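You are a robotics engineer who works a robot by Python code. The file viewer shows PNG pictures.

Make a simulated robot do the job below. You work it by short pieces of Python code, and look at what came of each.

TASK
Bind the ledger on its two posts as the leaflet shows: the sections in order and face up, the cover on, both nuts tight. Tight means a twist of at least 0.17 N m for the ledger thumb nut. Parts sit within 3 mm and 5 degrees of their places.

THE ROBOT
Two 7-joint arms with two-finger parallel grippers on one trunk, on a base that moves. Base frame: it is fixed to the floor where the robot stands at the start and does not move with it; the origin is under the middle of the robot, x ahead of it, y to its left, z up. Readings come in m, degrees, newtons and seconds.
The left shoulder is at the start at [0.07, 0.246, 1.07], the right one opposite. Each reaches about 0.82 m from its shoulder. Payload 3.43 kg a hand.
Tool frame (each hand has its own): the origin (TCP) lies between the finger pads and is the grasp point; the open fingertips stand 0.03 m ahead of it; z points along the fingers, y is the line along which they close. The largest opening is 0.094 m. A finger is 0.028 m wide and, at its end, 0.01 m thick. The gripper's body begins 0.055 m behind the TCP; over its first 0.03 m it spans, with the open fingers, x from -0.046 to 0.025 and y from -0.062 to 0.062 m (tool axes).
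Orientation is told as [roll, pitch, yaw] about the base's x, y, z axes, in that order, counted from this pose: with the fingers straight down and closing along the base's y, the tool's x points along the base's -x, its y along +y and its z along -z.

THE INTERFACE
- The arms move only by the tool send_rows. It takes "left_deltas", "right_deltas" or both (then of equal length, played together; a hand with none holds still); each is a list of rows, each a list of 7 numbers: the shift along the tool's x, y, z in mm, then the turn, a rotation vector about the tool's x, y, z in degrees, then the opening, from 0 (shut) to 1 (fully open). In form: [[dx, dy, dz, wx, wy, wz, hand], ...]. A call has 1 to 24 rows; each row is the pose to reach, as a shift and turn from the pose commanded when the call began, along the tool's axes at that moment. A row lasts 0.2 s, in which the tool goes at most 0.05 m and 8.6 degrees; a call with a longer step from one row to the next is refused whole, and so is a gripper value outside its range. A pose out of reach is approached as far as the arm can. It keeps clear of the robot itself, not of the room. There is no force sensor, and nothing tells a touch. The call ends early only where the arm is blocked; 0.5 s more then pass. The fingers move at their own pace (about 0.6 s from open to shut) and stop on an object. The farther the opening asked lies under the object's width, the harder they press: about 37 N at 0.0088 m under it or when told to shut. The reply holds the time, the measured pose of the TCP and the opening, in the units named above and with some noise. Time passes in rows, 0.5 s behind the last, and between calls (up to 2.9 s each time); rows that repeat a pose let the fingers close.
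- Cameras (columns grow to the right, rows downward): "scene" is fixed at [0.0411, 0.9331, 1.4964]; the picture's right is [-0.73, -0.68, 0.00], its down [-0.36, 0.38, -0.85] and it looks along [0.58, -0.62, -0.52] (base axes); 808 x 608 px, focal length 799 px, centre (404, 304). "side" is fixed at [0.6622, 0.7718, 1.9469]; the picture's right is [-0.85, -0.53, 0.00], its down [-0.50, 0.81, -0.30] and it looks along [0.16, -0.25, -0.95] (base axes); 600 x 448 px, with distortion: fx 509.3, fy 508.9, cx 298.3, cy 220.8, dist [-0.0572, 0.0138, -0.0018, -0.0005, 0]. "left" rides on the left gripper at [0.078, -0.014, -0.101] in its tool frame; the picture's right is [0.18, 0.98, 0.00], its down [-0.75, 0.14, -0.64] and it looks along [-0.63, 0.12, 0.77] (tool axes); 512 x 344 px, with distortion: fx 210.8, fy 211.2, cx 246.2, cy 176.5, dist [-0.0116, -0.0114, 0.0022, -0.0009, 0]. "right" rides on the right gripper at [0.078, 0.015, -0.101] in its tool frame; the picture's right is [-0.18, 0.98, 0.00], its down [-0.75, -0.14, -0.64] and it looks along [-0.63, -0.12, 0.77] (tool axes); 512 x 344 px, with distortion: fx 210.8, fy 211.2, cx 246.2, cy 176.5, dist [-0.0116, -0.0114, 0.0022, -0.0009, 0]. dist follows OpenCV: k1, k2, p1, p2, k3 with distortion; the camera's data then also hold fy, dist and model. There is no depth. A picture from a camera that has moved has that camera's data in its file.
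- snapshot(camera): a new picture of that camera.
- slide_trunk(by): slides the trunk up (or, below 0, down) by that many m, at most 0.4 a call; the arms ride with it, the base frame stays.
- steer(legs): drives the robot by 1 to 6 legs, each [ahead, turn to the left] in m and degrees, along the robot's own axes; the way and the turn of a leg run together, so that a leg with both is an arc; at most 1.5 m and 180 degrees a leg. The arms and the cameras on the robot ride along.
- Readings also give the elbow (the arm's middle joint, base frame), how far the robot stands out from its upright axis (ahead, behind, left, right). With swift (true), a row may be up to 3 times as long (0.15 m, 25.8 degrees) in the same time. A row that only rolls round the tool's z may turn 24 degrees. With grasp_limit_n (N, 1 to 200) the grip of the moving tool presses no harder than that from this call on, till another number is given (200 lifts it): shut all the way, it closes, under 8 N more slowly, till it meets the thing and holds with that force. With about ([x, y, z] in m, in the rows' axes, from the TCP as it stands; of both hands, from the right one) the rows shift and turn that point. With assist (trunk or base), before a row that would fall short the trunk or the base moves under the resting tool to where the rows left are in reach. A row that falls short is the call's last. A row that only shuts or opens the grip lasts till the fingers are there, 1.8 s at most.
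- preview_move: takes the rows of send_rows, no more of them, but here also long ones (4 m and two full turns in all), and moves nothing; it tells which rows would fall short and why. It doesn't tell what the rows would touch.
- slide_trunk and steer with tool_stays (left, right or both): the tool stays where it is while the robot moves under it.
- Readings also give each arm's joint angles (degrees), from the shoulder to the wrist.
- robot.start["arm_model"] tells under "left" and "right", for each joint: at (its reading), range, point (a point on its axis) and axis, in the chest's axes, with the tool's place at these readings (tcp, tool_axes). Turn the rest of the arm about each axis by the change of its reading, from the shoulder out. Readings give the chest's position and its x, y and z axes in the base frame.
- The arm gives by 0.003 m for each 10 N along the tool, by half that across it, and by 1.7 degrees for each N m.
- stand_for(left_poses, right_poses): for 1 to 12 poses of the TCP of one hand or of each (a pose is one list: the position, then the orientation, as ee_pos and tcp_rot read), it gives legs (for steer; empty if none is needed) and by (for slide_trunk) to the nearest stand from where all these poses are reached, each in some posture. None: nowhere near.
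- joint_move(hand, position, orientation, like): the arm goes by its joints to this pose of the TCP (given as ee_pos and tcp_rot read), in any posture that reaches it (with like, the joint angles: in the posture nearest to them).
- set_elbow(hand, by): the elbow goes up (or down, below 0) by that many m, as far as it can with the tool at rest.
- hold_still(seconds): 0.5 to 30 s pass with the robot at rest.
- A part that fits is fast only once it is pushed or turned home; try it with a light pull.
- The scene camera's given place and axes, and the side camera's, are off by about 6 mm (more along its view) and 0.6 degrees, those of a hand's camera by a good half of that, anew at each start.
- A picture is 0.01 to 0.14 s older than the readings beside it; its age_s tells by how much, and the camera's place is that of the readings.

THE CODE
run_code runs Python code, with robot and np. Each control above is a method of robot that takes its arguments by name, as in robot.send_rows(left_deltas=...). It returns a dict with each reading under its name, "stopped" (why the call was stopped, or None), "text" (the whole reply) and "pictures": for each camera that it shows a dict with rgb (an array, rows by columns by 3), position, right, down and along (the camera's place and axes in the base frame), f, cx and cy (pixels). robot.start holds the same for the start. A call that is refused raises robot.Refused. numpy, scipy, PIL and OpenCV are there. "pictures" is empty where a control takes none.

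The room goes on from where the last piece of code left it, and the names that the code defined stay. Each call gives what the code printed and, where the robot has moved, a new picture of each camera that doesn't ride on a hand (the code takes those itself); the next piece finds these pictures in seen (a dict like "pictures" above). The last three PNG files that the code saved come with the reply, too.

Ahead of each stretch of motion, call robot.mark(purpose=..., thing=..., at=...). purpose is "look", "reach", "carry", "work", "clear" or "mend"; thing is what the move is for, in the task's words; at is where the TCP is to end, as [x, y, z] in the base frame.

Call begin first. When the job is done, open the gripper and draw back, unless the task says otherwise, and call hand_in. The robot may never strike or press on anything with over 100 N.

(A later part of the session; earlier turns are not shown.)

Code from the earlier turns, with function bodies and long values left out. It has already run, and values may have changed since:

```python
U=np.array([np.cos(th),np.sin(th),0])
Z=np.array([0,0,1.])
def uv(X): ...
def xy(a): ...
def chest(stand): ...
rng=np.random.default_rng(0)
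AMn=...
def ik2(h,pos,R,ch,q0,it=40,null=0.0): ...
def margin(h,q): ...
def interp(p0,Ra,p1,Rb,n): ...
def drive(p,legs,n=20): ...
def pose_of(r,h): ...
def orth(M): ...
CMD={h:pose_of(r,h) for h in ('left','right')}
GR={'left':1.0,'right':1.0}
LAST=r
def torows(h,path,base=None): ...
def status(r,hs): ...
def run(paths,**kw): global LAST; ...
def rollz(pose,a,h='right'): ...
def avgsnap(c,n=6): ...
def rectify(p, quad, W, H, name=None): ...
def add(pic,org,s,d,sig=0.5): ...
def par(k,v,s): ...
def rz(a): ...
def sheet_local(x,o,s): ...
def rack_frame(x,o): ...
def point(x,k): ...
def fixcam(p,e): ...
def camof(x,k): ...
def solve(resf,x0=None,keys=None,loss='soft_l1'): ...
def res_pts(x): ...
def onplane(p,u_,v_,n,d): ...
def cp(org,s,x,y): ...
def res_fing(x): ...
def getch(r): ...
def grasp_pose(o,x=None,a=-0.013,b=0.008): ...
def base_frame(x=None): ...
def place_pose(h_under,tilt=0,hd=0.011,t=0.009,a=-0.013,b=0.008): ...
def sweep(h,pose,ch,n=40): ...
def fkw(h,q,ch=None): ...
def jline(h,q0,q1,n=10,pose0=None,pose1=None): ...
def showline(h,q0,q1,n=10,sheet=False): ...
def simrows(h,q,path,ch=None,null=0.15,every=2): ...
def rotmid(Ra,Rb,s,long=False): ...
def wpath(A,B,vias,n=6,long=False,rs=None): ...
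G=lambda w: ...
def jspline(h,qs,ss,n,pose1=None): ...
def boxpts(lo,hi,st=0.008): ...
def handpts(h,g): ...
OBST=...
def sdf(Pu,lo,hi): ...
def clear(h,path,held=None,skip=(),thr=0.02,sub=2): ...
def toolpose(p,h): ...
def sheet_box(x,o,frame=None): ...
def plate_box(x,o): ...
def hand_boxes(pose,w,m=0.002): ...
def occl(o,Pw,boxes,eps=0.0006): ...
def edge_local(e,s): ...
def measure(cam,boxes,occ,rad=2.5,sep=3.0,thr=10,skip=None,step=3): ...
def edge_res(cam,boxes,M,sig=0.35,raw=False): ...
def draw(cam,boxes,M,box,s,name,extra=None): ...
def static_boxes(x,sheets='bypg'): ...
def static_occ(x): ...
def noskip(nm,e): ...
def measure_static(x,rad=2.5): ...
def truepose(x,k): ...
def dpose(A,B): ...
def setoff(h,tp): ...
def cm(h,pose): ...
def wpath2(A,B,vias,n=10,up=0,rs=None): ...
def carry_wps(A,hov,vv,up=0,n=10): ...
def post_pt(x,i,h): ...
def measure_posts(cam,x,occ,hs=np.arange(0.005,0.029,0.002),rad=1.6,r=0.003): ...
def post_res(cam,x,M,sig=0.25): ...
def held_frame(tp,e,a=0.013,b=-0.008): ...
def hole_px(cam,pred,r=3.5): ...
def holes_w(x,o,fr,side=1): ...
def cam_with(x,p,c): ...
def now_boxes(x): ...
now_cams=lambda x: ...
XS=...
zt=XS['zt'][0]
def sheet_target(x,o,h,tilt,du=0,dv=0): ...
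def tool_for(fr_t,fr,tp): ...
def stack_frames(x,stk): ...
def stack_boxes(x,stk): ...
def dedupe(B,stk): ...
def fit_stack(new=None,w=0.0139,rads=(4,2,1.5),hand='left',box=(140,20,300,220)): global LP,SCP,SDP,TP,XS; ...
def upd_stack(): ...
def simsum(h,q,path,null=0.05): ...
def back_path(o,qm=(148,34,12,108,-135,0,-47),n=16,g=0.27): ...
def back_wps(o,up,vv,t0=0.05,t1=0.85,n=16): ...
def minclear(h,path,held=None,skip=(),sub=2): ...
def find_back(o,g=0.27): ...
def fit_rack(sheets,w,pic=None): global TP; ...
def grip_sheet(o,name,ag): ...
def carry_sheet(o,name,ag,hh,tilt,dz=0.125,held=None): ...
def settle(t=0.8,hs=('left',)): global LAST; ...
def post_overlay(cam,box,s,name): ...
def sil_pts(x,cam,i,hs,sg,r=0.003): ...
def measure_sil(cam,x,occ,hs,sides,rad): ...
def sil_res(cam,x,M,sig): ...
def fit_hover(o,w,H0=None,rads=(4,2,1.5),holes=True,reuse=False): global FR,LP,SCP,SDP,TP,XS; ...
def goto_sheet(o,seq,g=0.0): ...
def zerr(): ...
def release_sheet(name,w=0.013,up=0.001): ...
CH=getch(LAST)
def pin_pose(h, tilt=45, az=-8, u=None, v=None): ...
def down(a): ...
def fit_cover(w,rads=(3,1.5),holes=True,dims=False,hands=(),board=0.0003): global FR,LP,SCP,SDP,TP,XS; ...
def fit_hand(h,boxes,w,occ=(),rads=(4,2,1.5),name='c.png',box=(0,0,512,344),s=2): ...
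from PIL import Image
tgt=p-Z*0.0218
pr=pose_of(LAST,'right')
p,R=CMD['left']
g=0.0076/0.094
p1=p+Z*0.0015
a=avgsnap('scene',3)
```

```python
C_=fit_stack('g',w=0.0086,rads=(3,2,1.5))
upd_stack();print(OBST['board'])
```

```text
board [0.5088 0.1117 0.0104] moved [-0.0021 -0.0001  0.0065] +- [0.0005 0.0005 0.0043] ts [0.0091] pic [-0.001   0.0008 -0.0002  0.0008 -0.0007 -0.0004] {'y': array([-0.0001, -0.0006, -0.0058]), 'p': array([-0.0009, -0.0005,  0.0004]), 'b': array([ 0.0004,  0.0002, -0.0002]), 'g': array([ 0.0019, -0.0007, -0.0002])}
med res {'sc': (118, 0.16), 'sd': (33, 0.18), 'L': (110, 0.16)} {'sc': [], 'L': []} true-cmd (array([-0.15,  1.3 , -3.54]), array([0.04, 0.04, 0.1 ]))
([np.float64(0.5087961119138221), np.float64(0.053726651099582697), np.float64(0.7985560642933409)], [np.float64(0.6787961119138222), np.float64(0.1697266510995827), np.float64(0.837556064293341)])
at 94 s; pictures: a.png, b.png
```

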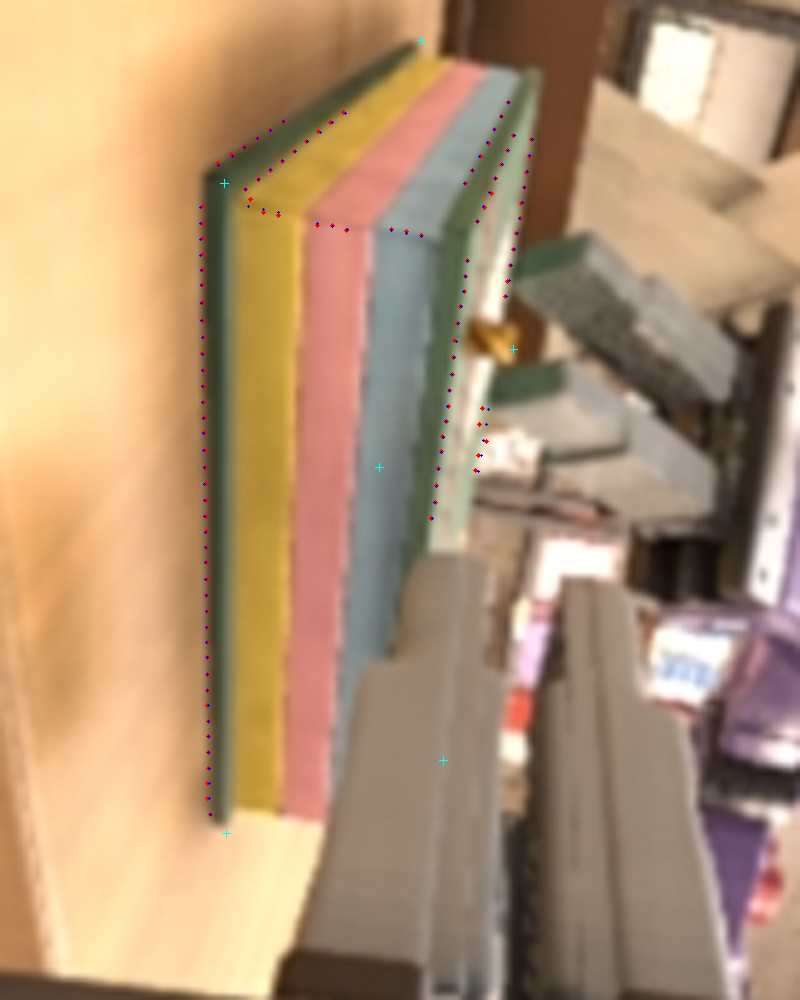

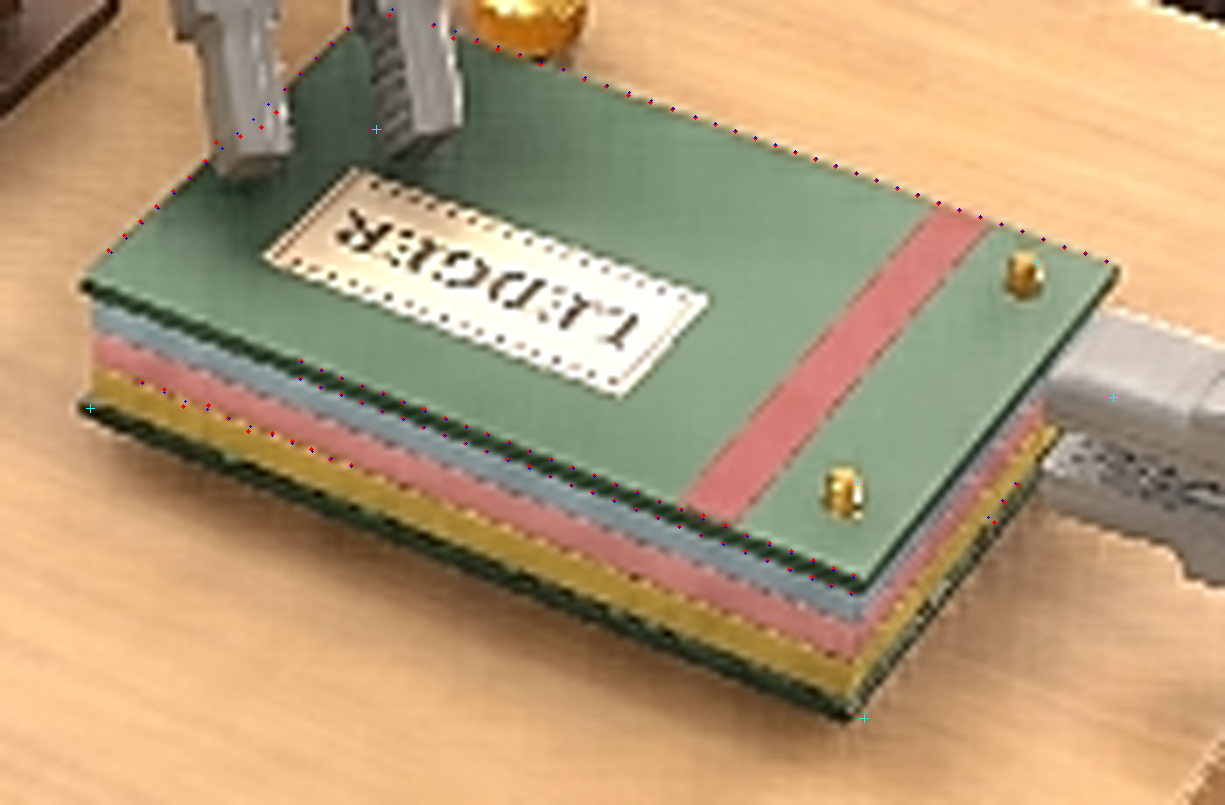

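```python
XS['B'][:3]=[0.5109,0.1118,0.004];XS['s_g']=np.array([0,-0.0004,0.002]);XS['s_y']=np.array([0,-0.0005,-0.0088]);XS['s_p']=np.array([-0.0006,-0.0001,0.0008]);XS['s_b']=np.array([0.0003,-0.0002,0.0013])
upd_stack();OBST['board'][1][2]=zt+0.0345
zt=float(XS['zt'][0])
ql=np.array(LAST['left_joint angles']);qr=np.array(LAST['right_joint angles'])
tg={'nR':xy([0.6728,0.0009,zt+0.031]),'p0':xy([0.524,0.072,zt+0.066]),'nL':xy([0.6608,0.3389,zt+0.031]),'p1':xy([0.524,0.152,zt+0.066])}
for d,turn,z in [(0.135,0,1.07),(0.135,0,1.15),(0.16,0,1.15),(0.135,0,1.22)]:
    s=drive((0.6855,-0.514,70.3),[(d,turn)])[-1];ch=chest((*s,z));print('stand',s.round(3),z)
    for k,p in tg.items():
        out=[]
        for q0 in ([90,30,0,80,-160,50,-90],[90,30,0,80,0,-50,90],[90,10,-60,80,-90,60,0],[90,10,-60,80,90,-60,0]):
            q,e=ik2('left',p,down(0),ch,q0,null=0.3)
            ps=fkw('left',q,ch)[2];out.append((q.round().astype(int).tolist(),round(e,3),uv(ps[3]).round(2).tolist()))
        print(' ',k,out[0],out[2])
```

```text
stand [ 0.731 -0.387 70.3  ] 1.07
  nR ([159, -16, 9, 137, -154, 26, -93], np.float64(0.0), [0.65, -0.15, 1.32]) ([170, -23, 11, 143, -108, 41, 172], np.float64(0.199), [0.66, -0.21, 1.33])
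  p0 ([155, -12, -25, 132, -153, 40, -131], np.float64(0.0), [0.62, -0.12, 1.32]) ([136, -23, -42, 134, -123, 67, 172], np.float64(0.067), [0.68, -0.08, 1.25])
  nL ([103, -12, -46, 47, -153, 84, -118], np.float64(0.0), [0.66, 0.02, 1.11]) ([69, -14, -130, 48, -94, 123, 172], np.float64(0.18), [0.66, 0.0, 0.98])
  p1 ([143, -11, -29, 114, -155, 50, -132], np.float64(0.0), [0.63, -0.07, 1.28]) ([51, -23, -130, 116, -133, 157, 157], np.float64(0.085), [0.69, -0.06, 0.91])
stand [ 0.731 -0.387 70.3  ] 1.15
  nR ([140, -13, 8, 132, -148, 9, -92], np.float64(0.0), [0.66, -0.07, 1.35]) ([143, -23, 5, 134, -96, 23, 172], np.float64(0.15), [0.69, -0.1, 1.34])
  p0 ([143, 1, -19, 129, -149, 21, -126], np.float64(0.0), [0.58, -0.05, 1.36]) ([126, -23, -36, 130, -110, 53, 172], np.float64(0.058), [0.69, -0.05, 1.29])
  nL ([92, -9, -45, 40, -151, 77, -113], np.float64(0.0), [0.64, 0.03, 1.14]) ([68, -14, -115, 40, -94, 104, 172], np.float64(0.216), [0.65, 0.0, 1.06])
  p1 ([133, -3, -24, 112, -150, 36, -129], np.float64(0.0), [0.6, -0.02, 1.33]) ([103, -23, -60, 114, -111, 77, 172], np.float64(0.088), [0.7, -0.01, 1.2])
stand [ 0.739 -0.363 70.3  ] 1.15
  nR ([141, -11, 10, 137, -145, 4, -92], np.float64(0.0), [0.66, -0.05, 1.35]) ([140, -6, 11, 137, -38, -5, 162], np.float64(0.0), [0.63, -0.03, 1.35])
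  p0 ([146, 4, -20, 134, -151, 17, -125], np.float64(0.0), [0.57, -0.03, 1.37]) ([130, -23, -33, 134, -108, 50, 172], np.float64(0.052), [0.7, -0.03, 1.3])
  nL ([100, -12, -37, 54, -152, 69, -114], np.float64(0.0), [0.67, 0.04, 1.18]) ([62, -19, -121, 54, -93, 110, 172], np.float64(0.189), [0.68, 0.0, 1.03])
  p1 ([136, -2, -23, 117, -149, 32, -130], np.float64(0.0), [0.6, -0.01, 1.34]) ([112, -23, -51, 118, -112, 69, 172], np.float64(0.064), [0.71, 0.0, 1.23])
stand [ 0.731 -0.387 70.3  ] 1.22
  nR ([124, -10, 7, 124, -146, -1, -92], np.float64(0.0), [0.66, -0.02, 1.35]) ([124, -11, 7, 124, -34, 1, 156], np.float64(0.0), [0.66, -0.02, 1.35])
  p0 ([131, 12, -14, 123, -159, 8, -114], np.float64(0.0), [0.54, 0.0, 1.38]) ([117, -22, -30, 123, -99, 43, 172], np.float64(0.064), [0.7, -0.03, 1.32])
  nL ([76, -2, -59, 17, -139, 80, -107], np.float64(0.0), [0.6, 0.03, 1.14]) ([68, -7, -102, 24, -98, 88, 172], np.float64(0.261), [0.62, 0.02, 1.12])
  p1 ([123, 4, -19, 106, -148, 26, -127], np.float64(0.0), [0.58, 0.01, 1.35]) ([99, -23, -52, 107, -105, 66, 172], np.float64(0.077), [0.7, -0.01, 1.24])
at 94 s; pictures: none, as the robot has not moved
```

```python
hd=np.radians(70.3);DRV=0.135;DZ=0.08
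SH=xy([DRV*np.cos(hd),DRV*np.sin(hd),DZ])
ch2=(CH[0]+SH,CH[1])
def sh(path): return [(p-SH,R,g) for p,R,g in path]
def longprev(h,poses):
    t=robot.preview_move(**{h+'_deltas':torows(h,[(p-SH,R,0.4) for p,R in poses])});print(t['text']);return t
up=lambda p,d:p+Z*d
S=(CMD['left'][0]+SH,CMD['left'][1])
seq=[(xy([0.57,0.15,0.95]),rotmid(S[1],down(130),0.6)),(xy([0.63,0.06,0.93]),down(150)),(up(tg['nR'],0.05),down(200)),(tg['nR'],down(200)),(up(tg['nR'],0.06),down(200)),(up(tg['p0'],0.03),down(270)),(tg['p0'],down(270)),(tg['p0'],down(160)),(tg['p0'],down(50)),(tg['p0'],down(-30))]
t=longprev('left',seq);print(t.keys())
pp=pin_pose(0.0313,45,-8,v=0.02)
longprev('right',[(up(pp[0],0.03),pp[1]),pp])
# own simulation
def dens(start,seq,n=6):
    out=[];A=start
    for B in seq:
        out+=interp(A[0],A[1],B[0],B[1],n);A=B
    return out
q=simrows('left',ql,dens(S,seq),ch=ch2,every=6)
Sr=(CMD['right'][0]+SH,CMD['right'][1])
q=simrows('right',qr,dens(Sr,[(up(pp[0],0.03),pp[1]),pp]),ch=ch2,every=6)
```

```text
left hand would fall short: row 2, 3, 6, 7, 8 (row 2: the arm would meet the robot's body; short by 0.066 m and 29.0 degrees; another posture of the arm reaches the last pose; with assist the robot looks for a place from which the rows are in reach)
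dict_keys(['stopped', 'text', 'left hand would fall short', 'pictures'])
every row is in reach
5 tcp [0.57 0.15 0.95] z [ 0.56  0.13 -0.82] [ 141.   -4.  -35.  119. -122.   72.  -60.] step 10 m 19 e 0.000 wr [0.46 0.13 1.11] el [ 0.6  -0.05  1.36]
11 tcp [0.63 0.06 0.93] z [-0. -0. -1.] [ 156.  -23.   -7.  131. -145.   40.   32.] step 20 m 0 e 0.000 wr [0.63 0.06 1.12] el [ 0.67 -0.14  1.38]
17 tcp [0.67 0.   0.88] z [ 0.  0. -1.] [ 153.  -22.    8.  136. -135.   24.   92.] step 10 m 1 e 0.000 wr [0.67 0.   1.07] el [ 0.68 -0.14  1.38]
23 tcp [0.67 0.   0.83] z [ 0.  0. -1.] [ 140.  -14.    8.  132. -141.   10.  101.] step 2 m 9 e 0.000 wr [0.67 0.   1.02] el [ 0.66 -0.07  1.35]
29 tcp [0.67 0.   0.89] z [ 0.  0. -1.] [ 155.  -18.    9.  136. -147.   22.  103.] step 2 m 5 e 0.000 wr [0.67 0.   1.08] el [ 0.66 -0.13  1.39]
35 tcp [0.52 0.07 0.89] z [ 0.  0. -1.] [ 145.   -9.  -23.  131. -140.   32.  132.] step 6 m 13 e 0.000 wr [0.52 0.07 1.08] el [ 0.62 -0.07  1.37]
41 tcp [0.52 0.07 0.86] z [ 0.  0. -1.] [ 142.   -3.  -21.  129. -140.   24.  135.] step 1 m 15 e 0.000 wr [0.52 0.07 1.05] el [ 0.59 -0.05  1.36]
47 tcp [0.52 0.07 0.86] z [ 0.  0. -1.] [ 144.    5.  -18.  129. -160.   19.   43.] step 18 m 4 e 0.000 wr [0.52 0.07 1.05] el [ 0.56 -0.04  1.37]
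53 tcp [0.52 0.07 0.86] z [ 0.  0. -1.] [ 144.    5.  -18.  129. -160.   19.  -66.] step 18 m 4 e 0.000 wr [0.52 0.07 1.05] el [ 0.56 -0.04  1.37]
59 tcp [0.52 0.07 0.86] z [ 0.  0. -1.] [ 144.    4.  -18.  129. -158.   19. -149.] step 13 m 6 e 0.000 wr [0.52 0.07 1.05] el [ 0.56 -0.05  1.37]
5 tcp [0.67 0.13 0.89] z [-0.7   0.1  -0.71] [ 77.  -4.  85.  64.  98.  53. -62.] step 8 m 19 e 0.000 wr [0.8  0.11 1.03] el [ 1.04 -0.12  1.08]
11 tcp [0.67 0.13 0.86] z [-0.7   0.1  -0.71] [ 73.  -5.  85.  61.  98.  52. -65.] step 1 m 18 e 0.000 wr [0.8  0.11 1.  ] el [ 1.03 -0.13  1.07]
at 94 s; pictures: scene, side
```

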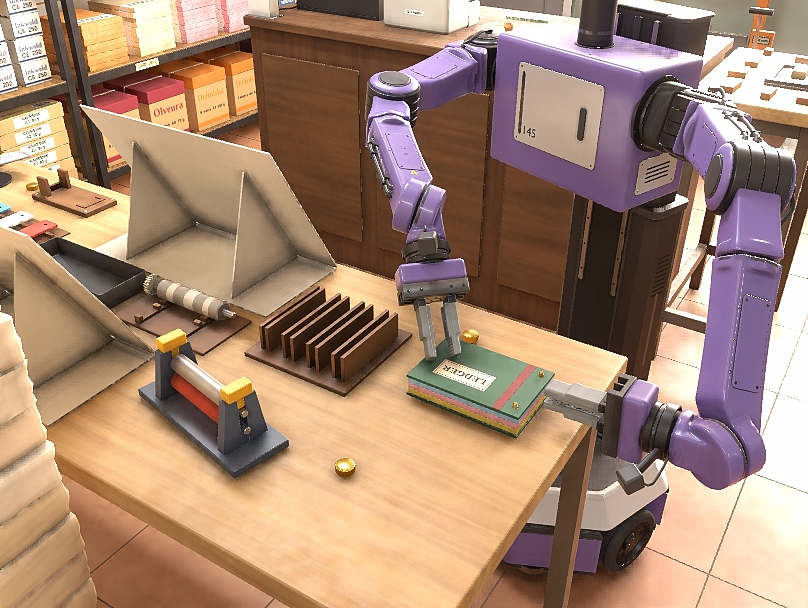

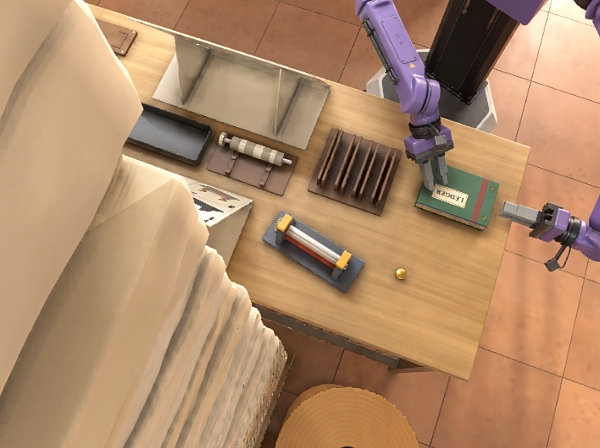

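```python
def vprev(h,poses,DRV,DZ):
    SH=xy([DRV*np.cos(hd),DRV*np.sin(hd),DZ])
    t=robot.preview_move(**{h+'_deltas':torows(h,[(p-SH,R,0.4) for p,R in poses])});return t['text'][:230]
for DRV,DZ in [(0.11,0.0),(0.11,0.04),(0.115,0.08),(0.135,0.12),(0.135,0.18)]:
    SH=xy([DRV*np.cos(hd),DRV*np.sin(hd),DZ]);S=(CMD['left'][0]+SH,CMD['left'][1])
    seq=[(xy([0.53,0.13,0.90+DZ*0.2]),rotmid(S[1],down(110),0.6)),(xy([0.60,0.05,0.89]),down(130)),(up(tg['nR'],0.04),down(160)),(tg['nR'],down(160)),(up(tg['nR'],0.05),down(160)),(up(tg['p0'],0.02),down(250)),(tg['p0'],down(250)),(tg['p0'],down(160)),(tg['p0'],down(50)),(tg['p0'],down(-30))]
    print(DRV,DZ,vprev('left',seq,DRV,DZ))
    seq=[(xy([0.55,0.28,0.92]),rotmid(S[1],down(110),0.7)),(up(tg['nL'],0.04),down(160)),(tg['nL'],down(160)),(up(tg['nL'],0.05),down(160)),(up(tg['p1'],0.02),down(250)),(tg['p1'],down(250)),(tg['p1'],down(160)),(tg['p1'],down(50)),(tg['p1'],down(-30))]
    print('   L',vprev('left',seq,DRV,DZ))
    print('   R',vprev('right',[(up(pp[0],0.03),pp[1]),pp],DRV,DZ))
for az in (-8,-20,-30):
    p_=pin_pose(0.0313,45,az,v=0.02);print(az,vprev('right',[(up(p_[0],0.03),p_[1]),p_],0,0))
```

```text
0.11 0.0 left hand would fall short: row 2, 3 (row 2: the arm would meet the robot's body; short by 0.068 m and 28.0 degrees; another posture of the arm reaches the last pose; with assist the robot looks for a place from which the rows are
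   L left hand would fall short: row 5 (row 5: the arm would meet the robot's body; short by 0.156 m and 70.0 degrees; another posture of the arm reaches the last pose; with assist the robot looks for a place from which the rows are in
   R every row is in reach
0.11 0.04 left hand would fall short: row 2, 3 (row 2: the arm would meet the robot's body; short by 0.061 m and 25.0 degrees; another posture of the arm reaches the last pose; with assist the robot looks for a place from which the rows are
   L left hand would fall short: row 5 (row 5: the arm would meet the robot's body; short by 0.169 m and 75.0 degrees; another posture of the arm reaches the last pose; with assist the robot looks for a place from which the rows are in
   R every row is in reach
0.115 0.08 left hand would fall short: row 2, 3 (row 2: the arm would meet the robot's body; short by 0.05 m and 20.0 degrees; another posture of the arm reaches the last pose; with assist the robot looks for a place from which the rows are 
   L every row is in reach
   R every row is in reach
0.135 0.12 left hand would fall short: row 2, 3 (row 2: the arm would meet the robot's body; short by 0.037 m and 14.0 degrees; another posture of the arm reaches the last pose; with assist the robot looks for a place from which the rows are
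   L every row is in reach
   R every row is in reach
0.135 0.18 left hand would fall short: row 4 (row 4: the arm would meet the robot's body; short by 0.019 m and 0.0 degrees; another posture of the arm reaches the last pose; with assist the robot looks for a place from which the rows are in 
   L left hand would fall short: row 3 (row 3: the arm is stretched; short by 0.028 m and 0.0 degrees; another posture of the arm reaches the last pose; with assist the robot looks for a place from which the rows are in reach)
   R every row is in reach
-8 right hand would fall short: row 1, 2 (row 1: the arm would meet the robot's body; short by 0.013 m and 12.0 degrees; no clear posture reaches the last pose from here; it does with the base 0.1 m ahead and 0.0 to the left; with as
-20 right hand would fall short: row 1, 2 (row 1: joint 2 at its end (1 is at the shoulder); short by 0.003 m and 2.0 degrees; no clear posture reaches the last pose from here; it does with the base 0.1 m ahead and 0.0 to the left; it
-30 every row is in reach
at 94 s; pictures: scene, side
```

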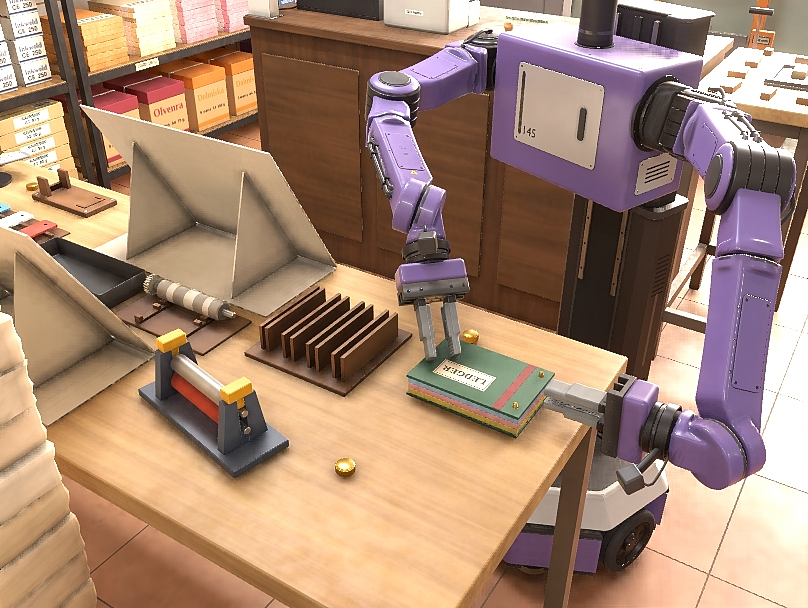

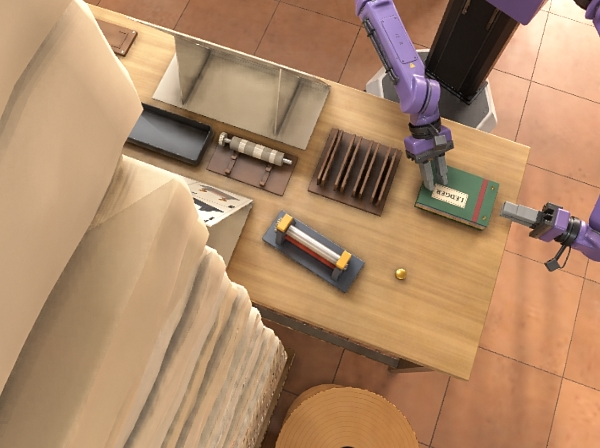

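```python
pr,Rr=CMD['right'];PIN0=(pr.copy(),Rr.copy())
RB=(pr+U*0.10+Z*0.05,Rr)
def prev2(L,Rp):
    N=max(len(L),len(Rp));L=L+[L[-1]]*(N-len(L));Rp=Rp+[Rp[-1]]*(N-len(Rp))
    t=robot.preview_move(left_deltas=torows('left',[(a[0],a[1],0.4) for a in L]),right_deltas=torows('right',[(a[0],a[1],0.25) for a in Rp]));print(t['text'])
S=CMD['left']
for a1,a2 in ((180,250),(200,280),(180,300)):
    seq=[(xy([0.48,0.10,0.895]),rotmid(S[1],down(100),0.3)),(xy([0.56,0.05,0.90]),rotmid(S[1],down(130),0.75)),(xy([0.63,0.015,0.89]),down(a1-25)),(up(tg['nR'],0.04),down(a1)),(tg['nR'],down(a1)),(up(tg['nR'],0.05),down(a1)),(up(tg['p0'],0.02),down(a2)),(tg['p0'],down(a2)),(tg['p0'],down(a2-100)),(tg['p0'],down(a2-200)),(tg['p0'],down(a2-290))]
    prev2(seq,[(pr+Z*0.03+U*0.02,Rr),RB])
q=simrows('left',ql,dens(S,seq),ch=CH,every=6)
```

```text
left hand would fall short: row 2, 3, 4, 5, 6, 7 (row 2: the arm would meet the robot's body; short by 0.005 m and 2.0 degrees; another posture of the arm reaches the last pose; with assist the robot looks for a place from which the rows are in reach)
left hand would fall short: row 3, 4, 5, 6, 7, 8, 9 (row 3: the arm would meet the robot's body; short by 0.071 m and 54.0 degrees; another posture of the arm reaches the last pose; with assist the robot looks for a place from which the rows are in reach)
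left hand would fall short: row 2, 3, 4, 5, 6, 7, 8, 9 (row 2: the arm would meet the robot's body; short by 0.005 m and 2.0 degrees; another posture of the arm reaches the last pose; with assist the robot looks for a place from which the rows are in reach)
5 tcp [0.48 0.1  0.9 ] z [ 0.87  0.02 -0.49] [ 129.   22.  -33.   87. -144.  105.  -86.] step 4 m 20 e 0.000 wr [0.31 0.1  0.99] el [ 0.44 -0.12  1.22]
11 tcp [0.56 0.05 0.9 ] z [ 0.36  0.1  -0.93] [ 139.  -22.  -36.  113. -126.   74.  -37.] step 12 m 1 e 0.000 wr [0.49 0.03 1.08] el [ 0.63 -0.21  1.26]
17 tcp [0.63 0.02 0.89] z [ 0.  0. -1.] [ 150.  -23.  -11.  110. -159.   55.   46.] step 13 m 0 e 0.001 wr [0.63 0.02 1.08] el [ 0.63 -0.25  1.29]
23 tcp [0.67 0.   0.87] z [ 0.  0. -1.] [ 149.  -23.   -4.  109. -160.   51.   80.] step 6 m 0 e 0.003 wr [0.67 0.   1.06] el [ 0.64 -0.25  1.28]
29 tcp [0.67 0.   0.83] z [ 0.  0. -1.] [ 143.  -23.   -4.  108. -157.   45.   81.] step 1 m 0 e 0.001 wr [0.67 0.   1.02] el [ 0.65 -0.23  1.27]
35 tcp [0.67 0.   0.88] z [ 0.  0. -1.] [ 150.  -23.   -4.  109. -161.   53.   80.] step 1 m 0 e 0.003 wr [0.67 0.   1.07] el [ 0.64 -0.25  1.29]
41 tcp [0.52 0.07 0.88] z [ 0.  0. -1.] [ 134.  -23.  -36.  103. -148.   66.  164.] step 13 m 0 e 0.000 wr [0.52 0.07 1.07] el [ 0.64 -0.19  1.24]
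47 tcp [0.52 0.07 0.86] z [ 0.  0. -1.] [ 131.  -23.  -36.  102. -144.   64.  163.] step 0 m 0 e 0.000 wr [0.52 0.07 1.05] el [ 0.64 -0.19  1.23]
53 tcp [0.52 0.07 0.86] z [ 0.  0. -1.] [ 139.  -10.  -24.  103. -162.   53.   79.] step 16 m 2 e 0.000 wr [0.52 0.07 1.05] el [ 0.58 -0.18  1.27]
59 tcp [0.52 0.07 0.86] z [ 0.  0. -1.] [ 139.   -9.  -24.  103. -162.   53.  -21.] step 17 m 2 e 0.000 wr [0.52 0.07 1.05] el [ 0.58 -0.18  1.27]
65 tcp [0.52 0.07 0.86] z [ 0.  0. -1.] [ 139.  -10.  -24.  102. -162.   53. -111.] step 15 m 2 e 0.000 wr [0.52 0.07 1.05] el [ 0.58 -0.18  1.27]
at 94 s; pictures: scene, side
```

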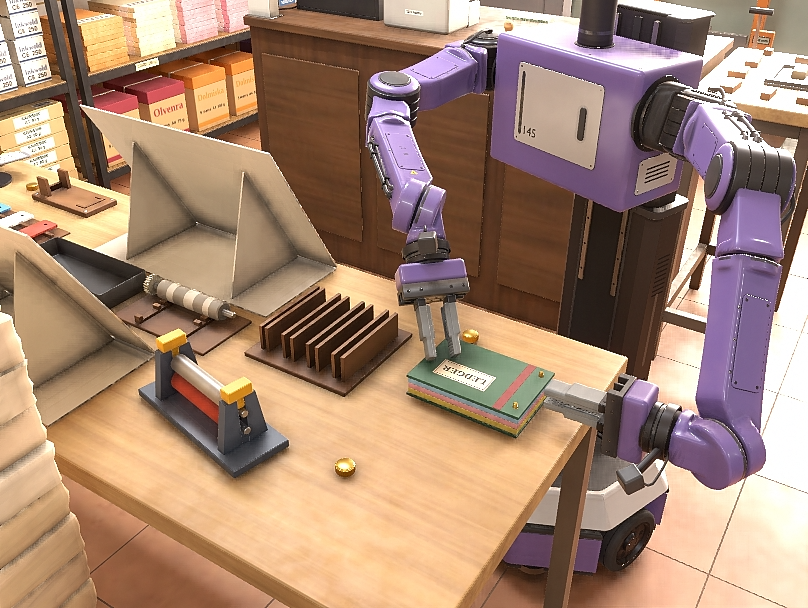

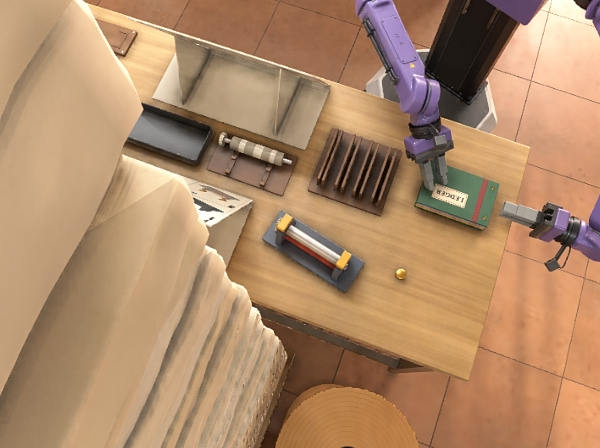

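```python
def family(h,p,R,ch,n=60):
    rg=AMn[h]['rg'];out=[]
    for i in range(n):
        q,e=ik2(h,p,R,ch,rng.uniform(rg[:,0],rg[:,1])*0.8,null=0.0)
        if e<1e-3 and margin(h,q)>3:
            el=uv(fkw(h,q,ch)[2][3])
            if el[2]>0.95: out.append((q,el))
    return sorted(out,key=lambda a:a[0][1])
for DRV,DZ in ((0.135,0.08),):
    ch=(CH[0]+xy([DRV*np.cos(hd),DRV*np.sin(hd),DZ]),CH[1])
    for k in tg:
        print(k,DRV,DZ)
        for q,el in family('left',tg[k],down(180),ch,70)[::2]: print('  ',q.round().astype(int),el.round(2))
```

```text
nR 0.135 0.08
   [140 -15   8 132  49 -10 -98] [ 0.67 -0.07  1.35]
   [ 140  -11    9  132 -156    8   96] [ 0.65 -0.06  1.35]
   [139  -9   9 132   8  -7 -61] [ 0.64 -0.06  1.35]
   [139  -8  10 132  -3  -7 -52] [ 0.63 -0.05  1.35]
   [138  -4  11 132 -32  -9 -23] [ 0.62 -0.04  1.35]
   [134  13  16 132 -72 -25  16] [ 0.54 -0.01  1.33]
   [ 18  51 137 132   5 128 123] [ 0.35 -0.09  0.97]
   [107  53  46 132  57  72 169] [0.38 0.02 1.19]
   [ 99  57  54 132  52  78 165] [0.37 0.01 1.16]
   [ 96  58  57 132  51  80 164] [0.37 0.01 1.15]
   [ 51  62 104 132  30 105 146] [ 0.34 -0.03  1.05]
   [ 75  62  79 132  41  92 156] [ 0.35 -0.01  1.1 ]
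   [ 71  62  83 132 -84 -94  31] [ 0.35 -0.01  1.1 ]
   [ 65  62  89 132 -84 -97  31] [ 0.34 -0.02  1.08]
p0 0.135 0.08
   [ 135  -18  -27  129   81  -38 -136] [ 0.67 -0.06  1.33]
   [ 135  -17  -27  129   79  -37 -136] [ 0.66 -0.06  1.33]
   [ 137  -13  -25  129   73  -33 -134] [ 0.65 -0.05  1.34]
   [ 140   -5  -22  129   59  -26 -128] [ 0.61 -0.05  1.36]
   [ 144    3  -19  129   34  -20 -110] [ 0.56 -0.05  1.37]
   [151  30 -12 129 -48 -27 -37] [ 0.43 -0.05  1.35]
   [152  35 -10 129 -55 -32 -30] [ 0.41 -0.05  1.34]
   [160  73  -5 129 -73 -71  -8] [ 0.28 -0.09  1.22]
   [ 64  91  97 129 -75 -90  -3] [ 0.26 -0.11  1.14]
   [ 70  91  92 129  52  90 123] [ 0.26 -0.11  1.14]
   [ 49  91 113 129 -75 -90  -3] [ 0.26 -0.11  1.14]
   [ 45  91 117 129 -75 -90  -3] [ 0.26 -0.11  1.14]
   [ 41  91 121 129  52  90 123] [ 0.26 -0.11  1.14]
   [117  91  44 129  51  91 123] [ 0.26 -0.12  1.14]
   [144  92  18 129 -75 -92  -3] [ 0.26 -0.12  1.13]
nL 0.135 0.08
   [  76  -16  -94   41 -110   95   56] [0.66 0.01 1.08]
   [  72  -15 -105   41  140 -100  -64] [0.66 0.01 1.07]
   [  94   -8  -39   41 -156   75   69] [0.64 0.03 1.15]
   [ 99   3  -8  41  28 -69 -60] [0.6  0.04 1.17]
   [ 99   7   2  41 158  69  86] [0.59 0.05 1.17]
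   [ 98  14  18  41 137  70  91] [0.56 0.05 1.16]
   [ 98  15  22  41  -8 -71 -48] [0.56 0.05 1.16]
   [ 96  18  29  41 -16 -73 -45] [0.55 0.05 1.16]
   [ 95  19  35  41 -21 -74 -43] [0.54 0.05 1.15]
   [ 94  21  41  41 111  76  96] [0.54 0.05 1.15]
   [ 90  24  54  41 -39 -80 -37] [0.52 0.05 1.13]
   [86 26 67 41 83 84 98] [0.52 0.05 1.12]
   [81 28 82 41 68 90 96] [0.51 0.05 1.1 ]
   [ 76  28  93  41 -67 -94 -29] [0.51 0.05 1.09]
p1 0.135 0.08
   [ 130  -10  -28  112 -139   41   41] [ 0.64 -0.03  1.32]
   [138  10 -16 112  15 -30 -89] [ 0.54 -0.02  1.34]
   [139  13 -15 112   7 -29 -82] [ 0.52 -0.02  1.34]
   [141  21 -11 112 -13 -31 -66] [ 0.48 -0.02  1.34]
   [142  30  -7 112 132  35 111] [ 0.44 -0.02  1.33]
   [143  36  -3 112 120  40 117] [ 0.42 -0.02  1.32]
   [143  40  -1 112 -45 -43 -37] [ 0.4  -0.03  1.31]
   [143  52   5 112 -55 -54 -27] [ 0.36 -0.03  1.28]
   [131  71  27 112  72  75 122] [ 0.3  -0.05  1.2 ]
   [118  76  43 112  65  82 119] [ 0.29 -0.06  1.17]
   [112  78  50 112  63  84 118] [ 0.29 -0.06  1.16]
   [105  79  57 112 -69 -86 -12] [ 0.29 -0.06  1.16]
   [ 49  79 119 112  49  98 112] [ 0.28 -0.08  1.11]
   [ 53  79 114 112  50  97 112] [ 0.28 -0.08  1.11]
   [ 61  80 105 112 -71 -95  -9] [ 0.28 -0.07  1.12]
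   [ 70  80  95 112 -70 -93 -10] [ 0.28 -0.07  1.13]
at 94 s; pictures: none, as the robot has not moved
```

```python
def jsim(q0,q1,ch,n=16,show=True):
    A=fkw('left',q0,ch);B=fkw('left',q1,ch);out=[];dev=0;low=9;mc=9
    H=np.vstack(list(handpts('left',0.3).values()))
    for t in np.linspace(0,1,n+1):
        q=q0+(q1-q0)*t;p,R,ps=fkw('left',q,ch);d=B[0]-A[0];s=np.clip((p-A[0])@d/(d@d),0,1);dv=np.linalg.norm(p-A[0]-s*d)
        Pu=uv(H@R.T+p);c=min(sdf(Pu,*OBST[k]).min() for k in OBST);dev=max(dev,dv);low=min(low,p[2]);mc=min(mc,c)
        if show and int(round(t*n))%2==0: print(round(t,2),'tcp',uv(p).round(2),'z',uv(R[:,2]).round(2),'x',uv(R[:,0]).round(2),'el',uv(ps[3]).round(2),'dev %.2f clr %.3f'%(dv,c))
    return round(dev,3),round(low,3),round(mc,3)
for zh in (0.90,0.93):
  for a in (150,180,230):
    for like in ([134,25,20,132,-70,-35,0],[115,45,38,132,-80,-60,20],[95,58,57,132,-82,-80,20],[115,45,38,132,60,60,100]):
        q1,e=ik2('left',xy([0.66,0.005,zh]),down(a),ch2,like)
        print(zh,a,q1.round().astype(int),round(e,3),jsim(ql,q1,ch2,show=False))
```

```text
0.9 150 [145  34  21 138 -61 -47 -19] 0.0 (np.float64(0.16), np.float64(0.889), np.float64(0.01))
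0.9 150 [129  55  38 138 -68 -73  -7] 0.0 (np.float64(0.148), np.float64(0.849), np.float64(-0.004))
0.9 150 [106  65  61 138 -70 -90  -2] 0.0 (np.float64(0.164), np.float64(0.812), np.float64(-0.016))
0.9 150 [124  58  42 138  68  77 131] 0.0 (np.float64(0.14), np.float64(0.881), np.float64(0.013))
0.9 180 [147  28  18 138 -58 -42   6] 0.0 (np.float64(0.168), np.float64(0.893), np.float64(0.005))
0.9 180 [131  53  36 138 -68 -71  22] 0.0 (np.float64(0.148), np.float64(0.854), np.float64(0.004))
0.9 180 [107  64  60 138 -70 -89  28] 0.0 (np.float64(0.163), np.float64(0.813), np.float64(-0.016))
0.9 180 [120  60  46 138  65  80 159] 0.0 (np.float64(0.134), np.float64(0.878), np.float64(0.008))
0.9 230 [151  18  15 138 -48 -32  45] 0.0 (np.float64(0.185), np.float64(0.897), np.float64(0.006))
0.9 230 [134  50  32 138 -67 -66  70] 0.0 (np.float64(0.147), np.float64(0.862), np.float64(-0.005))
0.9 230 [109  64  58 138 -70 -88  78] 0.0 (np.float64(0.161), np.float64(0.816), np.float64(-0.017))
0.9 230 [ 36  60 132 138  22 128 172] 0.03 (np.float64(0.09), np.float64(0.837), np.float64(-0.017))
0.93 150 [151  36  22 139 -54 -53 -22] 0.0 (np.float64(0.165), np.float64(0.918), np.float64(0.015))
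0.93 150 [134  56  39 139 -61 -77  -8] 0.0 (np.float64(0.152), np.float64(0.875), np.float64(0.018))
0.93 150 [110  66  63 139 -63 -94  -1] 0.0 (np.float64(0.168), np.float64(0.835), np.float64(-0.004))
0.93 150 [130  59  43 139  72  81 127] 0.0 (np.float64(0.156), np.float64(0.91), np.float64(0.043))
0.93 180 [153  31  19 139 -50 -47   3] 0.0 (np.float64(0.174), np.float64(0.923), np.float64(0.016))
0.93 180 [136  54  37 139 -61 -74  21] 0.0 (np.float64(0.151), np.float64(0.88), np.float64(0.024))
0.93 180 [112  65  62 139 -63 -93  29] 0.0 (np.float64(0.167), np.float64(0.836), np.float64(-0.004))
0.93 180 [126  61  47 139  69  84 156] 0.0 (np.float64(0.15), np.float64(0.908), np.float64(0.037))
0.93 230 [156  21  16 139 -41 -38  42] 0.0 (np.float64(0.19), np.float64(0.928), np.float64(0.019))
0.93 230 [140  51  33 139 -60 -70  69] 0.0 (np.float64(0.152), np.float64(0.889), np.float64(0.015))
0.93 230 [114  65  59 139 -63 -92  78] 0.0 (np.float64(0.165), np.float64(0.84), np.float64(-0.017))
0.93 230 [ 47  63 127 139  31 127 172] 0.041 (np.float64(0.085), np.float64(0.865), np.float64(-0.017))
at 94 s; pictures: none, as the robot has not moved
```

```python
for pos in ([0.64,0.04,0.96],[0.62,0.08,0.97],[0.64,0.05,0.99]):
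  for a in (130,170,210):
    for like in ([140,25,20,132,-60,-45,0],[125,40,30,130,-60,-60,10],[125,40,30,130,90,60,100]):
        q1,e=ik2('left',xy(pos),down(a),ch2,like)
        print(pos,a,q1.round().astype(int),round(e,3),[float(v) for v in jsim(ql,q1,ch2,show=False)])
q1,e=ik2('left',xy([0.64,0.04,0.96]),down(170),ch2,[140,25,20,132,-60,-45,0]);jsim(ql,q1,ch2)
```

```text
[0.64, 0.04, 0.96] 130 [154  47  22 134 -49 -67 -46] 0.0 [0.144, 0.93, 0.04]
[0.64, 0.04, 0.96] 130 [143  59  34 134 -54 -81 -37] 0.0 [0.138, 0.901, 0.041]
[0.64, 0.04, 0.96] 130 [151  51  25 134  90  71  97] 0.0 [0.207, 0.932, 0.079]
[0.64, 0.04, 0.96] 170 [158  39  17 134 -45 -59 -13] 0.0 [0.154, 0.932, 0.042]
[0.64, 0.04, 0.96] 170 [149  54  28 134 -52 -74  -1] 0.0 [0.138, 0.916, 0.044]
[0.64, 0.04, 0.96] 170 [151  51  25 134  90  71 137] 0.0 [0.207, 0.932, 0.08]
[0.64, 0.04, 0.96] 210 [160  30  13 134 -38 -51  18] 0.0 [0.168, 0.932, 0.04]
[0.64, 0.04, 0.96] 210 [153  47  22 134 -49 -67  34] 0.0 [0.144, 0.929, 0.043]
[0.64, 0.04, 0.96] 210 [151  51  25 134  90  71 172] 0.018 [0.206, 0.932, 0.076]
[0.62, 0.08, 0.97] 130 [154  50  20 128 -47 -72 -53] 0.0 [0.128, 0.93, 0.07]
[0.62, 0.08, 0.97] 130 [144  62  33 128 -51 -85 -44] 0.0 [0.123, 0.905, 0.055]
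[0.62, 0.08, 0.97] 130 [153  53  22 128  91  74  87] 0.0 [0.227, 0.932, 0.087]
[0.62, 0.08, 0.97] 170 [158  42  14 128 -42 -64 -20] 0.0 [0.139, 0.932, 0.077]
[0.62, 0.08, 0.97] 170 [150  57  26 128 -49 -79  -8] 0.0 [0.123, 0.919, 0.061]
[0.62, 0.08, 0.97] 170 [153  53  22 128  91  74 127] 0.0 [0.227, 0.932, 0.084]
[0.62, 0.08, 0.97] 210 [160  33  10 128 -35 -56  12] 0.0 [0.153, 0.932, 0.068]
[0.62, 0.08, 0.97] 210 [154  51  20 128 -47 -72  27] 0.0 [0.128, 0.93, 0.071]
[0.62, 0.08, 0.97] 210 [153  52  22 128  91  74 167] 0.0 [0.227, 0.932, 0.081]
[0.64, 0.05, 0.99] 130 [157  48  23 132 -43 -73 -48] 0.0 [0.148, 0.932, 0.055]
[0.64, 0.05, 0.99] 130 [146  59  36 132 -47 -86 -38] 0.0 [0.14, 0.921, 0.042]
[0.64, 0.05, 0.99] 130 [155  51  26 132  93  76  92] 0.0 [0.227, 0.932, 0.087]
[0.64, 0.05, 0.99] 170 [161  40  18 132 -38 -65 -15] 0.0 [0.16, 0.932, 0.058]
[0.64, 0.05, 0.99] 170 [152  54  29 132 -45 -79  -3] 0.0 [0.142, 0.929, 0.053]
[0.64, 0.05, 0.99] 170 [155  51  26 132  93  76 132] 0.0 [0.227, 0.932, 0.087]
[0.64, 0.05, 0.99] 210 [164  31  13 132 -32 -57  16] 0.0 [0.174, 0.932, 0.061]
[0.64, 0.05, 0.99] 210 [157  48  23 132 -43 -72  32] 0.0 [0.149, 0.932, 0.052]
[0.64, 0.05, 0.99] 210 [155  51  26 132  94  76 172] 0.0 [0.227, 0.932, 0.087]
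0.0 tcp [0.51 0.25 0.93] z [ 1.   -0.01 -0.06] x [0.01 1.   0.  ] el [0.4  0.02 1.18] dev 0.00 clr 0.087
0.12 tcp [0.56 0.27 0.94] z [ 0.98  0.14 -0.11] x [-0.14  0.99  0.02] el [0.4  0.02 1.2 ] dev 0.05 clr 0.081
0.25 tcp [0.6  0.3  0.94] z [ 0.93  0.31 -0.18] x [-0.32  0.95 -0.03] el [0.4  0.02 1.23] dev 0.10 clr 0.098
0.38 tcp [0.63 0.31 0.95] z [ 0.85  0.45 -0.28] x [-0.5   0.85 -0.13] el [0.4  0.01 1.25] dev 0.14 clr 0.081
0.5 tcp [0.66 0.3  0.95] z [ 0.73  0.52 -0.44] x [-0.66  0.71 -0.25] el [ 0.4  -0.    1.27] dev 0.15 clr 0.058
0.62 tcp [0.67 0.27 0.95] z [ 0.6   0.5  -0.63] x [-0.78  0.53 -0.33] el [ 0.4  -0.01  1.3 ] dev 0.15 clr 0.042
0.75 tcp [0.68 0.21 0.94] z [ 0.45  0.38 -0.81] x [-0.88  0.35 -0.32] el [ 0.4  -0.03  1.32] dev 0.12 clr 0.055
0.88 tcp [0.67 0.13 0.95] z [ 0.25  0.19 -0.95] x [-0.95  0.22 -0.21] el [ 0.4  -0.05  1.34] dev 0.07 clr 0.077
1.0 tcp [0.64 0.04 0.96] z [ 0.  0. -1.] x [-0.98  0.17 -0.  ] el [ 0.4  -0.07  1.35] dev 0.00 clr 0.097
at 94 s; pictures: none, as the robot has not moved
```

```python
from scipy.spatial import cKDTree
def armpts(h,q,ch,g=0.3):
    p,R,ps=fkw(h,q,ch);P_=[np.vstack(list(handpts(h,g).values()))@R.T+p]
    sp=rng.normal(size=(60,3));sp/=np.linalg.norm(sp,axis=1)[:,None]
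    for t in np.linspace(0,1,7): P_.append(ps[3]+(ps[5]-ps[3])*t+sp*0.05)
    return np.vstack(P_)
pp=pin_pose(0.0313,45,-8,v=0.02)
qrp=simrows('right',qr,dens(Sr,[(up(pp[0],0.03),pp[1]),pp]),ch=ch2,every=0);TRK=cKDTree(armpts('right',qrp,ch2,0.25))
def jclr(q0,q1,ch,n=16): return round(float(min(TRK.query(armpts('left',q0+(q1-q0)*t,ch))[0].min() for t in np.linspace(0,1,n+1))),3)
for pos in ([0.65,0.33,0.90],[0.64,0.33,0.93],[0.62,0.32,0.94]):
  for a in (130,180,230):
    for like in ([99,10,10,50,5,-69,-50],[96,20,30,50,-20,-73,-40],[90,28,55,50,-40,-80,-30]):
        q1,e=ik2('left',xy(pos),down(a),ch2,like)
        print(pos,a,q1.round().astype(int),round(e,3),[float(v) for v in jsim(ql,q1,ch2,show=False)],jclr(ql,q1,ch2))
q1,e=ik2('left',xy([0.64,0.33,0.93]),down(180),ch2,[96,20,30,50,-20,-73,-40]);jsim(ql,q1,ch2)
for a in (180,220,270):
    q1,e=ik2('left',tg['nR'],down(a),ch2,[134,25,20,132,-70,-35,0]);print('nR',a,q1.round(),jclr(q1,q1,ch2,1))
for k in ('p0','p1'):
    print(k,[ (a,jclr(*(2*[ik2('left',tg[k],down(a),ch2,[143,35,-5,120,-45,-40,((a-180)-37+180)%360-180])[0]]),ch2,1)) for a in (-45,-20,0,20,45)])
```

```text
[0.65, 0.33, 0.9] 130 [111  18  18  54  -7 -72 -96] 0.0 [0.184, 0.893, 0.053] 0.095
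[0.65, 0.33, 0.9] 130 [106  27  40  54 -28 -80 -86] 0.0 [0.167, 0.888, 0.051] 0.095
[0.65, 0.33, 0.9] 130 [ 97  34  63  54 -45 -89 -77] 0.0 [0.149, 0.881, 0.043] 0.095
[0.65, 0.33, 0.9] 180 [113  13   9  54   4 -70 -51] 0.0 [0.191, 0.894, 0.052] 0.1
[0.65, 0.33, 0.9] 180 [109  23  31  54 -20 -76 -40] 0.0 [0.175, 0.89, 0.049] 0.098
[0.65, 0.33, 0.9] 180 [100  32  55  54 -40 -86 -30] 0.0 [0.156, 0.884, 0.046] 0.098
[0.65, 0.33, 0.9] 230 [113   8   0  54  15 -70  -7] 0.0 [0.197, 0.895, 0.053] 0.072
[0.65, 0.33, 0.9] 230 [111  19  21  54 -10 -73   5] 0.0 [0.182, 0.892, 0.051] 0.072
[0.65, 0.33, 0.9] 230 [103  30  47  54 -34 -82  17] 0.0 [0.162, 0.886, 0.047] 0.072
[0.64, 0.33, 0.93] 130 [116  19  18  56  -6 -75 -96] 0.0 [0.182, 0.918, 0.07] 0.097
[0.64, 0.33, 0.93] 130 [110  29  40  56 -27 -83 -85] 0.0 [0.167, 0.912, 0.07] 0.097
[0.64, 0.33, 0.93] 130 [100  36  64  56 -44 -93 -76] 0.0 [0.151, 0.902, 0.063] 0.097
[0.64, 0.33, 0.93] 180 [117  14   9  56   4 -73 -51] 0.0 [0.189, 0.92, 0.081] 0.113
[0.64, 0.33, 0.93] 180 [113  25  30  56 -19 -79 -39] 0.0 [0.174, 0.915, 0.077] 0.113
[0.64, 0.33, 0.93] 180 [104  34  55  56 -38 -89 -29] 0.0 [0.157, 0.905, 0.069] 0.113
[0.64, 0.33, 0.93] 230 [117   9   0  56  15 -72  -6] 0.0 [0.195, 0.92, 0.07] 0.081
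[0.64, 0.33, 0.93] 230 [115  21  21  56 -10 -76   6] 0.0 [0.18, 0.918, 0.07] 0.081
[0.64, 0.33, 0.93] 230 [107  32  47  56 -33 -86  18] 0.0 [0.162, 0.909, 0.07] 0.081
[0.62, 0.32, 0.94] 130 [120  22  16  62  -8 -73 -96] 0.0 [0.176, 0.926, 0.085] 0.095
[0.62, 0.32, 0.94] 130 [114  33  38  62 -29 -82 -84] 0.0 [0.163, 0.917, 0.079] 0.095
[0.62, 0.32, 0.94] 130 [103  41  63  62 -44 -93 -75] 0.0 [0.15, 0.903, 0.064] 0.095
[0.62, 0.32, 0.94] 180 [122  16   7  62   3 -71 -53] 0.0 [0.182, 0.928, 0.087] 0.102
[0.62, 0.32, 0.94] 180 [117  29  28  62 -21 -78 -39] 0.0 [0.168, 0.921, 0.085] 0.103
[0.62, 0.32, 0.94] 180 [107  39  54  62 -40 -89 -28] 0.0 [0.154, 0.908, 0.071] 0.103
[0.62, 0.32, 0.94] 230 [122  11  -2  62  14 -70  -9] 0.0 [0.187, 0.928, 0.087] 0.092
[0.62, 0.32, 0.94] 230 [120  24  19  62 -11 -74   5] 0.0 [0.174, 0.925, 0.087] 0.092
[0.62, 0.32, 0.94] 230 [111  36  46  62 -34 -85  19] 0.0 [0.159, 0.913, 0.074] 0.092
0.0 tcp [0.51 0.25 0.93] z [ 1.   -0.01 -0.06] x [0.01 1.   0.  ] el [0.4  0.02 1.18] dev 0.00 clr 0.087
0.12 tcp [0.54 0.31 0.93] z [ 0.96  0.2  -0.17] x [-0.17  0.97  0.19] el [0.41 0.03 1.19] dev 0.04 clr 0.085
0.25 tcp [0.56 0.38 0.93] z [ 0.85  0.47 -0.25] x [-0.4   0.87  0.29] el [0.42 0.03 1.19] dev 0.09 clr 0.091
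0.38 tcp [0.56 0.44 0.94] z [ 0.64  0.7  -0.31] x [-0.63  0.72  0.3 ] el [0.44 0.04 1.2 ] dev 0.14 clr 0.103
0.5 tcp [0.56 0.48 0.94] z [ 0.4   0.82 -0.42] x [-0.82  0.52  0.24] el [0.45 0.04 1.2 ] dev 0.17 clr 0.105
0.62 tcp [0.55 0.48 0.93] z [ 0.17  0.79 -0.59] x [-0.94  0.32  0.15] el [0.46 0.04 1.21] dev 0.17 clr 0.095
0.75 tcp [0.57 0.45 0.92] z [ 0.03  0.62 -0.79] x [-0.99  0.13  0.06] el [0.48 0.04 1.22] dev 0.14 clr 0.082
0.88 tcp [0.6  0.4  0.92] z [-0.01  0.33 -0.94] x [-1.    0.02  0.02] el [0.49 0.04 1.22] dev 0.08 clr 0.080
1.0 tcp [0.64 0.33 0.93] z [ 0.  0. -1.] x [-1.  0. -0.] el [0.51 0.04 1.23] dev 0.00 clr 0.085
nR 180 [133.  17.  18. 132. -75. -29.  18.] 0.031
nR 220 [136.   9.  15. 132. -67. -20.  51.] 0.019
nR 270 [138.  -0.  12. 132. -48. -11.  82.] 0.031
p0 [(-45, 0.083), (-20, 0.053), (0, 0.024), (20, 0.03), (45, 0.047)]
p1 [(-45, 0.034), (-20, 0.017), (0, 0.022), (20, 0.031), (45, 0.068)]
at 94 s; pictures: none, as the robot has not moved
```

```python
for tilt,az,u_,v_ in [(45,-8,0.137,0.02),(52,-8,0.143,0.02),(55,-4,0.143,0.02),(55,0,0.145,0.025),(58,-4,0.145,0.022)]:
    pp=pin_pose(0.0313,tilt,az,u=u_,v=v_)
    qrp=simrows('right',qr,dens(Sr,[(up(pp[0],0.03),pp[1]),pp]),ch=ch2,every=0);TRK=cKDTree(armpts('right',qrp,ch2,0.25))
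    Pu=uv(armpts('right',qrp,ch2,0.25));oc=min((round(float(sdf(Pu,*OBST[k]).min()),3),k) for k in OBST if k!='board')
    o=[]
    for a in (150,180,220,270):
        q1,e=ik2('left',tg['nR'],down(a),ch2,[134,25,20,132,-70,-35,0]);o.append(jclr(q1,q1,ch2,1))
    print(tilt,az,qrp.round(),oc,'nR',o,[min(jclr(*(2*[ik2('left',tg[k],down(a),ch2,[143,35,-5,120,-45,-40,((a-180)-37+180)%360-180])[0]]),ch2,1) for a in (-30,-15,0,15,30)) for k in ('p0','p1')])
    SH=xy([0.135*np.cos(hd),0.135*np.sin(hd),0.08]);S=(CMD['left'][0]+SH,CMD['left'][1])
    seq=[S,S,(xy([0.55,0.28,0.92]),rotmid(S[1],down(110),0.7)),(up(tg['nL'],0.04),down(160)),(up(tg['p1'],0.02),down(160)),(tg['p1'],down(160)),(tg['p1'],down(50)),(tg['p1'],down(-30))]
    prev2([(a-SH,b) for a,b in seq],[(a-SH,b) for a,b in [(up(pp[0],0.03),pp[1]),pp]])
```

```text
45 -8 [ 73.  -5.  85.  61.  98.  52. -65.] (0.028, 'div') nR [0.032, 0.031, 0.019, 0.031] [0.024, 0.017]
every row is in reach
52 -8 [ 69.  -1.  89.  63. 102.  50. -72.] (0.013, 'leaf6') nR [0.038, 0.032, 0.028, 0.032] [0.047, 0.043]
every row is in reach
55 -4 [ 67.  -2.  91.  58. 105.  55. -83.] (0.005, 'leaf5') nR [0.044, 0.036, 0.035, 0.036] [0.057, 0.052]
every row is in reach
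55 0 [ 67.  -6.  92.  51. 107.  62. -92.] (0.012, 'div') nR [0.054, 0.045, 0.045, 0.045] [0.061, 0.052]
every row is in reach
58 -4 [ 65.  -2.  94.  57. 107.  55. -87.] (0.005, 'leaf5') nR [0.049, 0.038, 0.041, 0.038] [0.067, 0.062]
every row is in reach
at 94 s; pictures: scene, side
```

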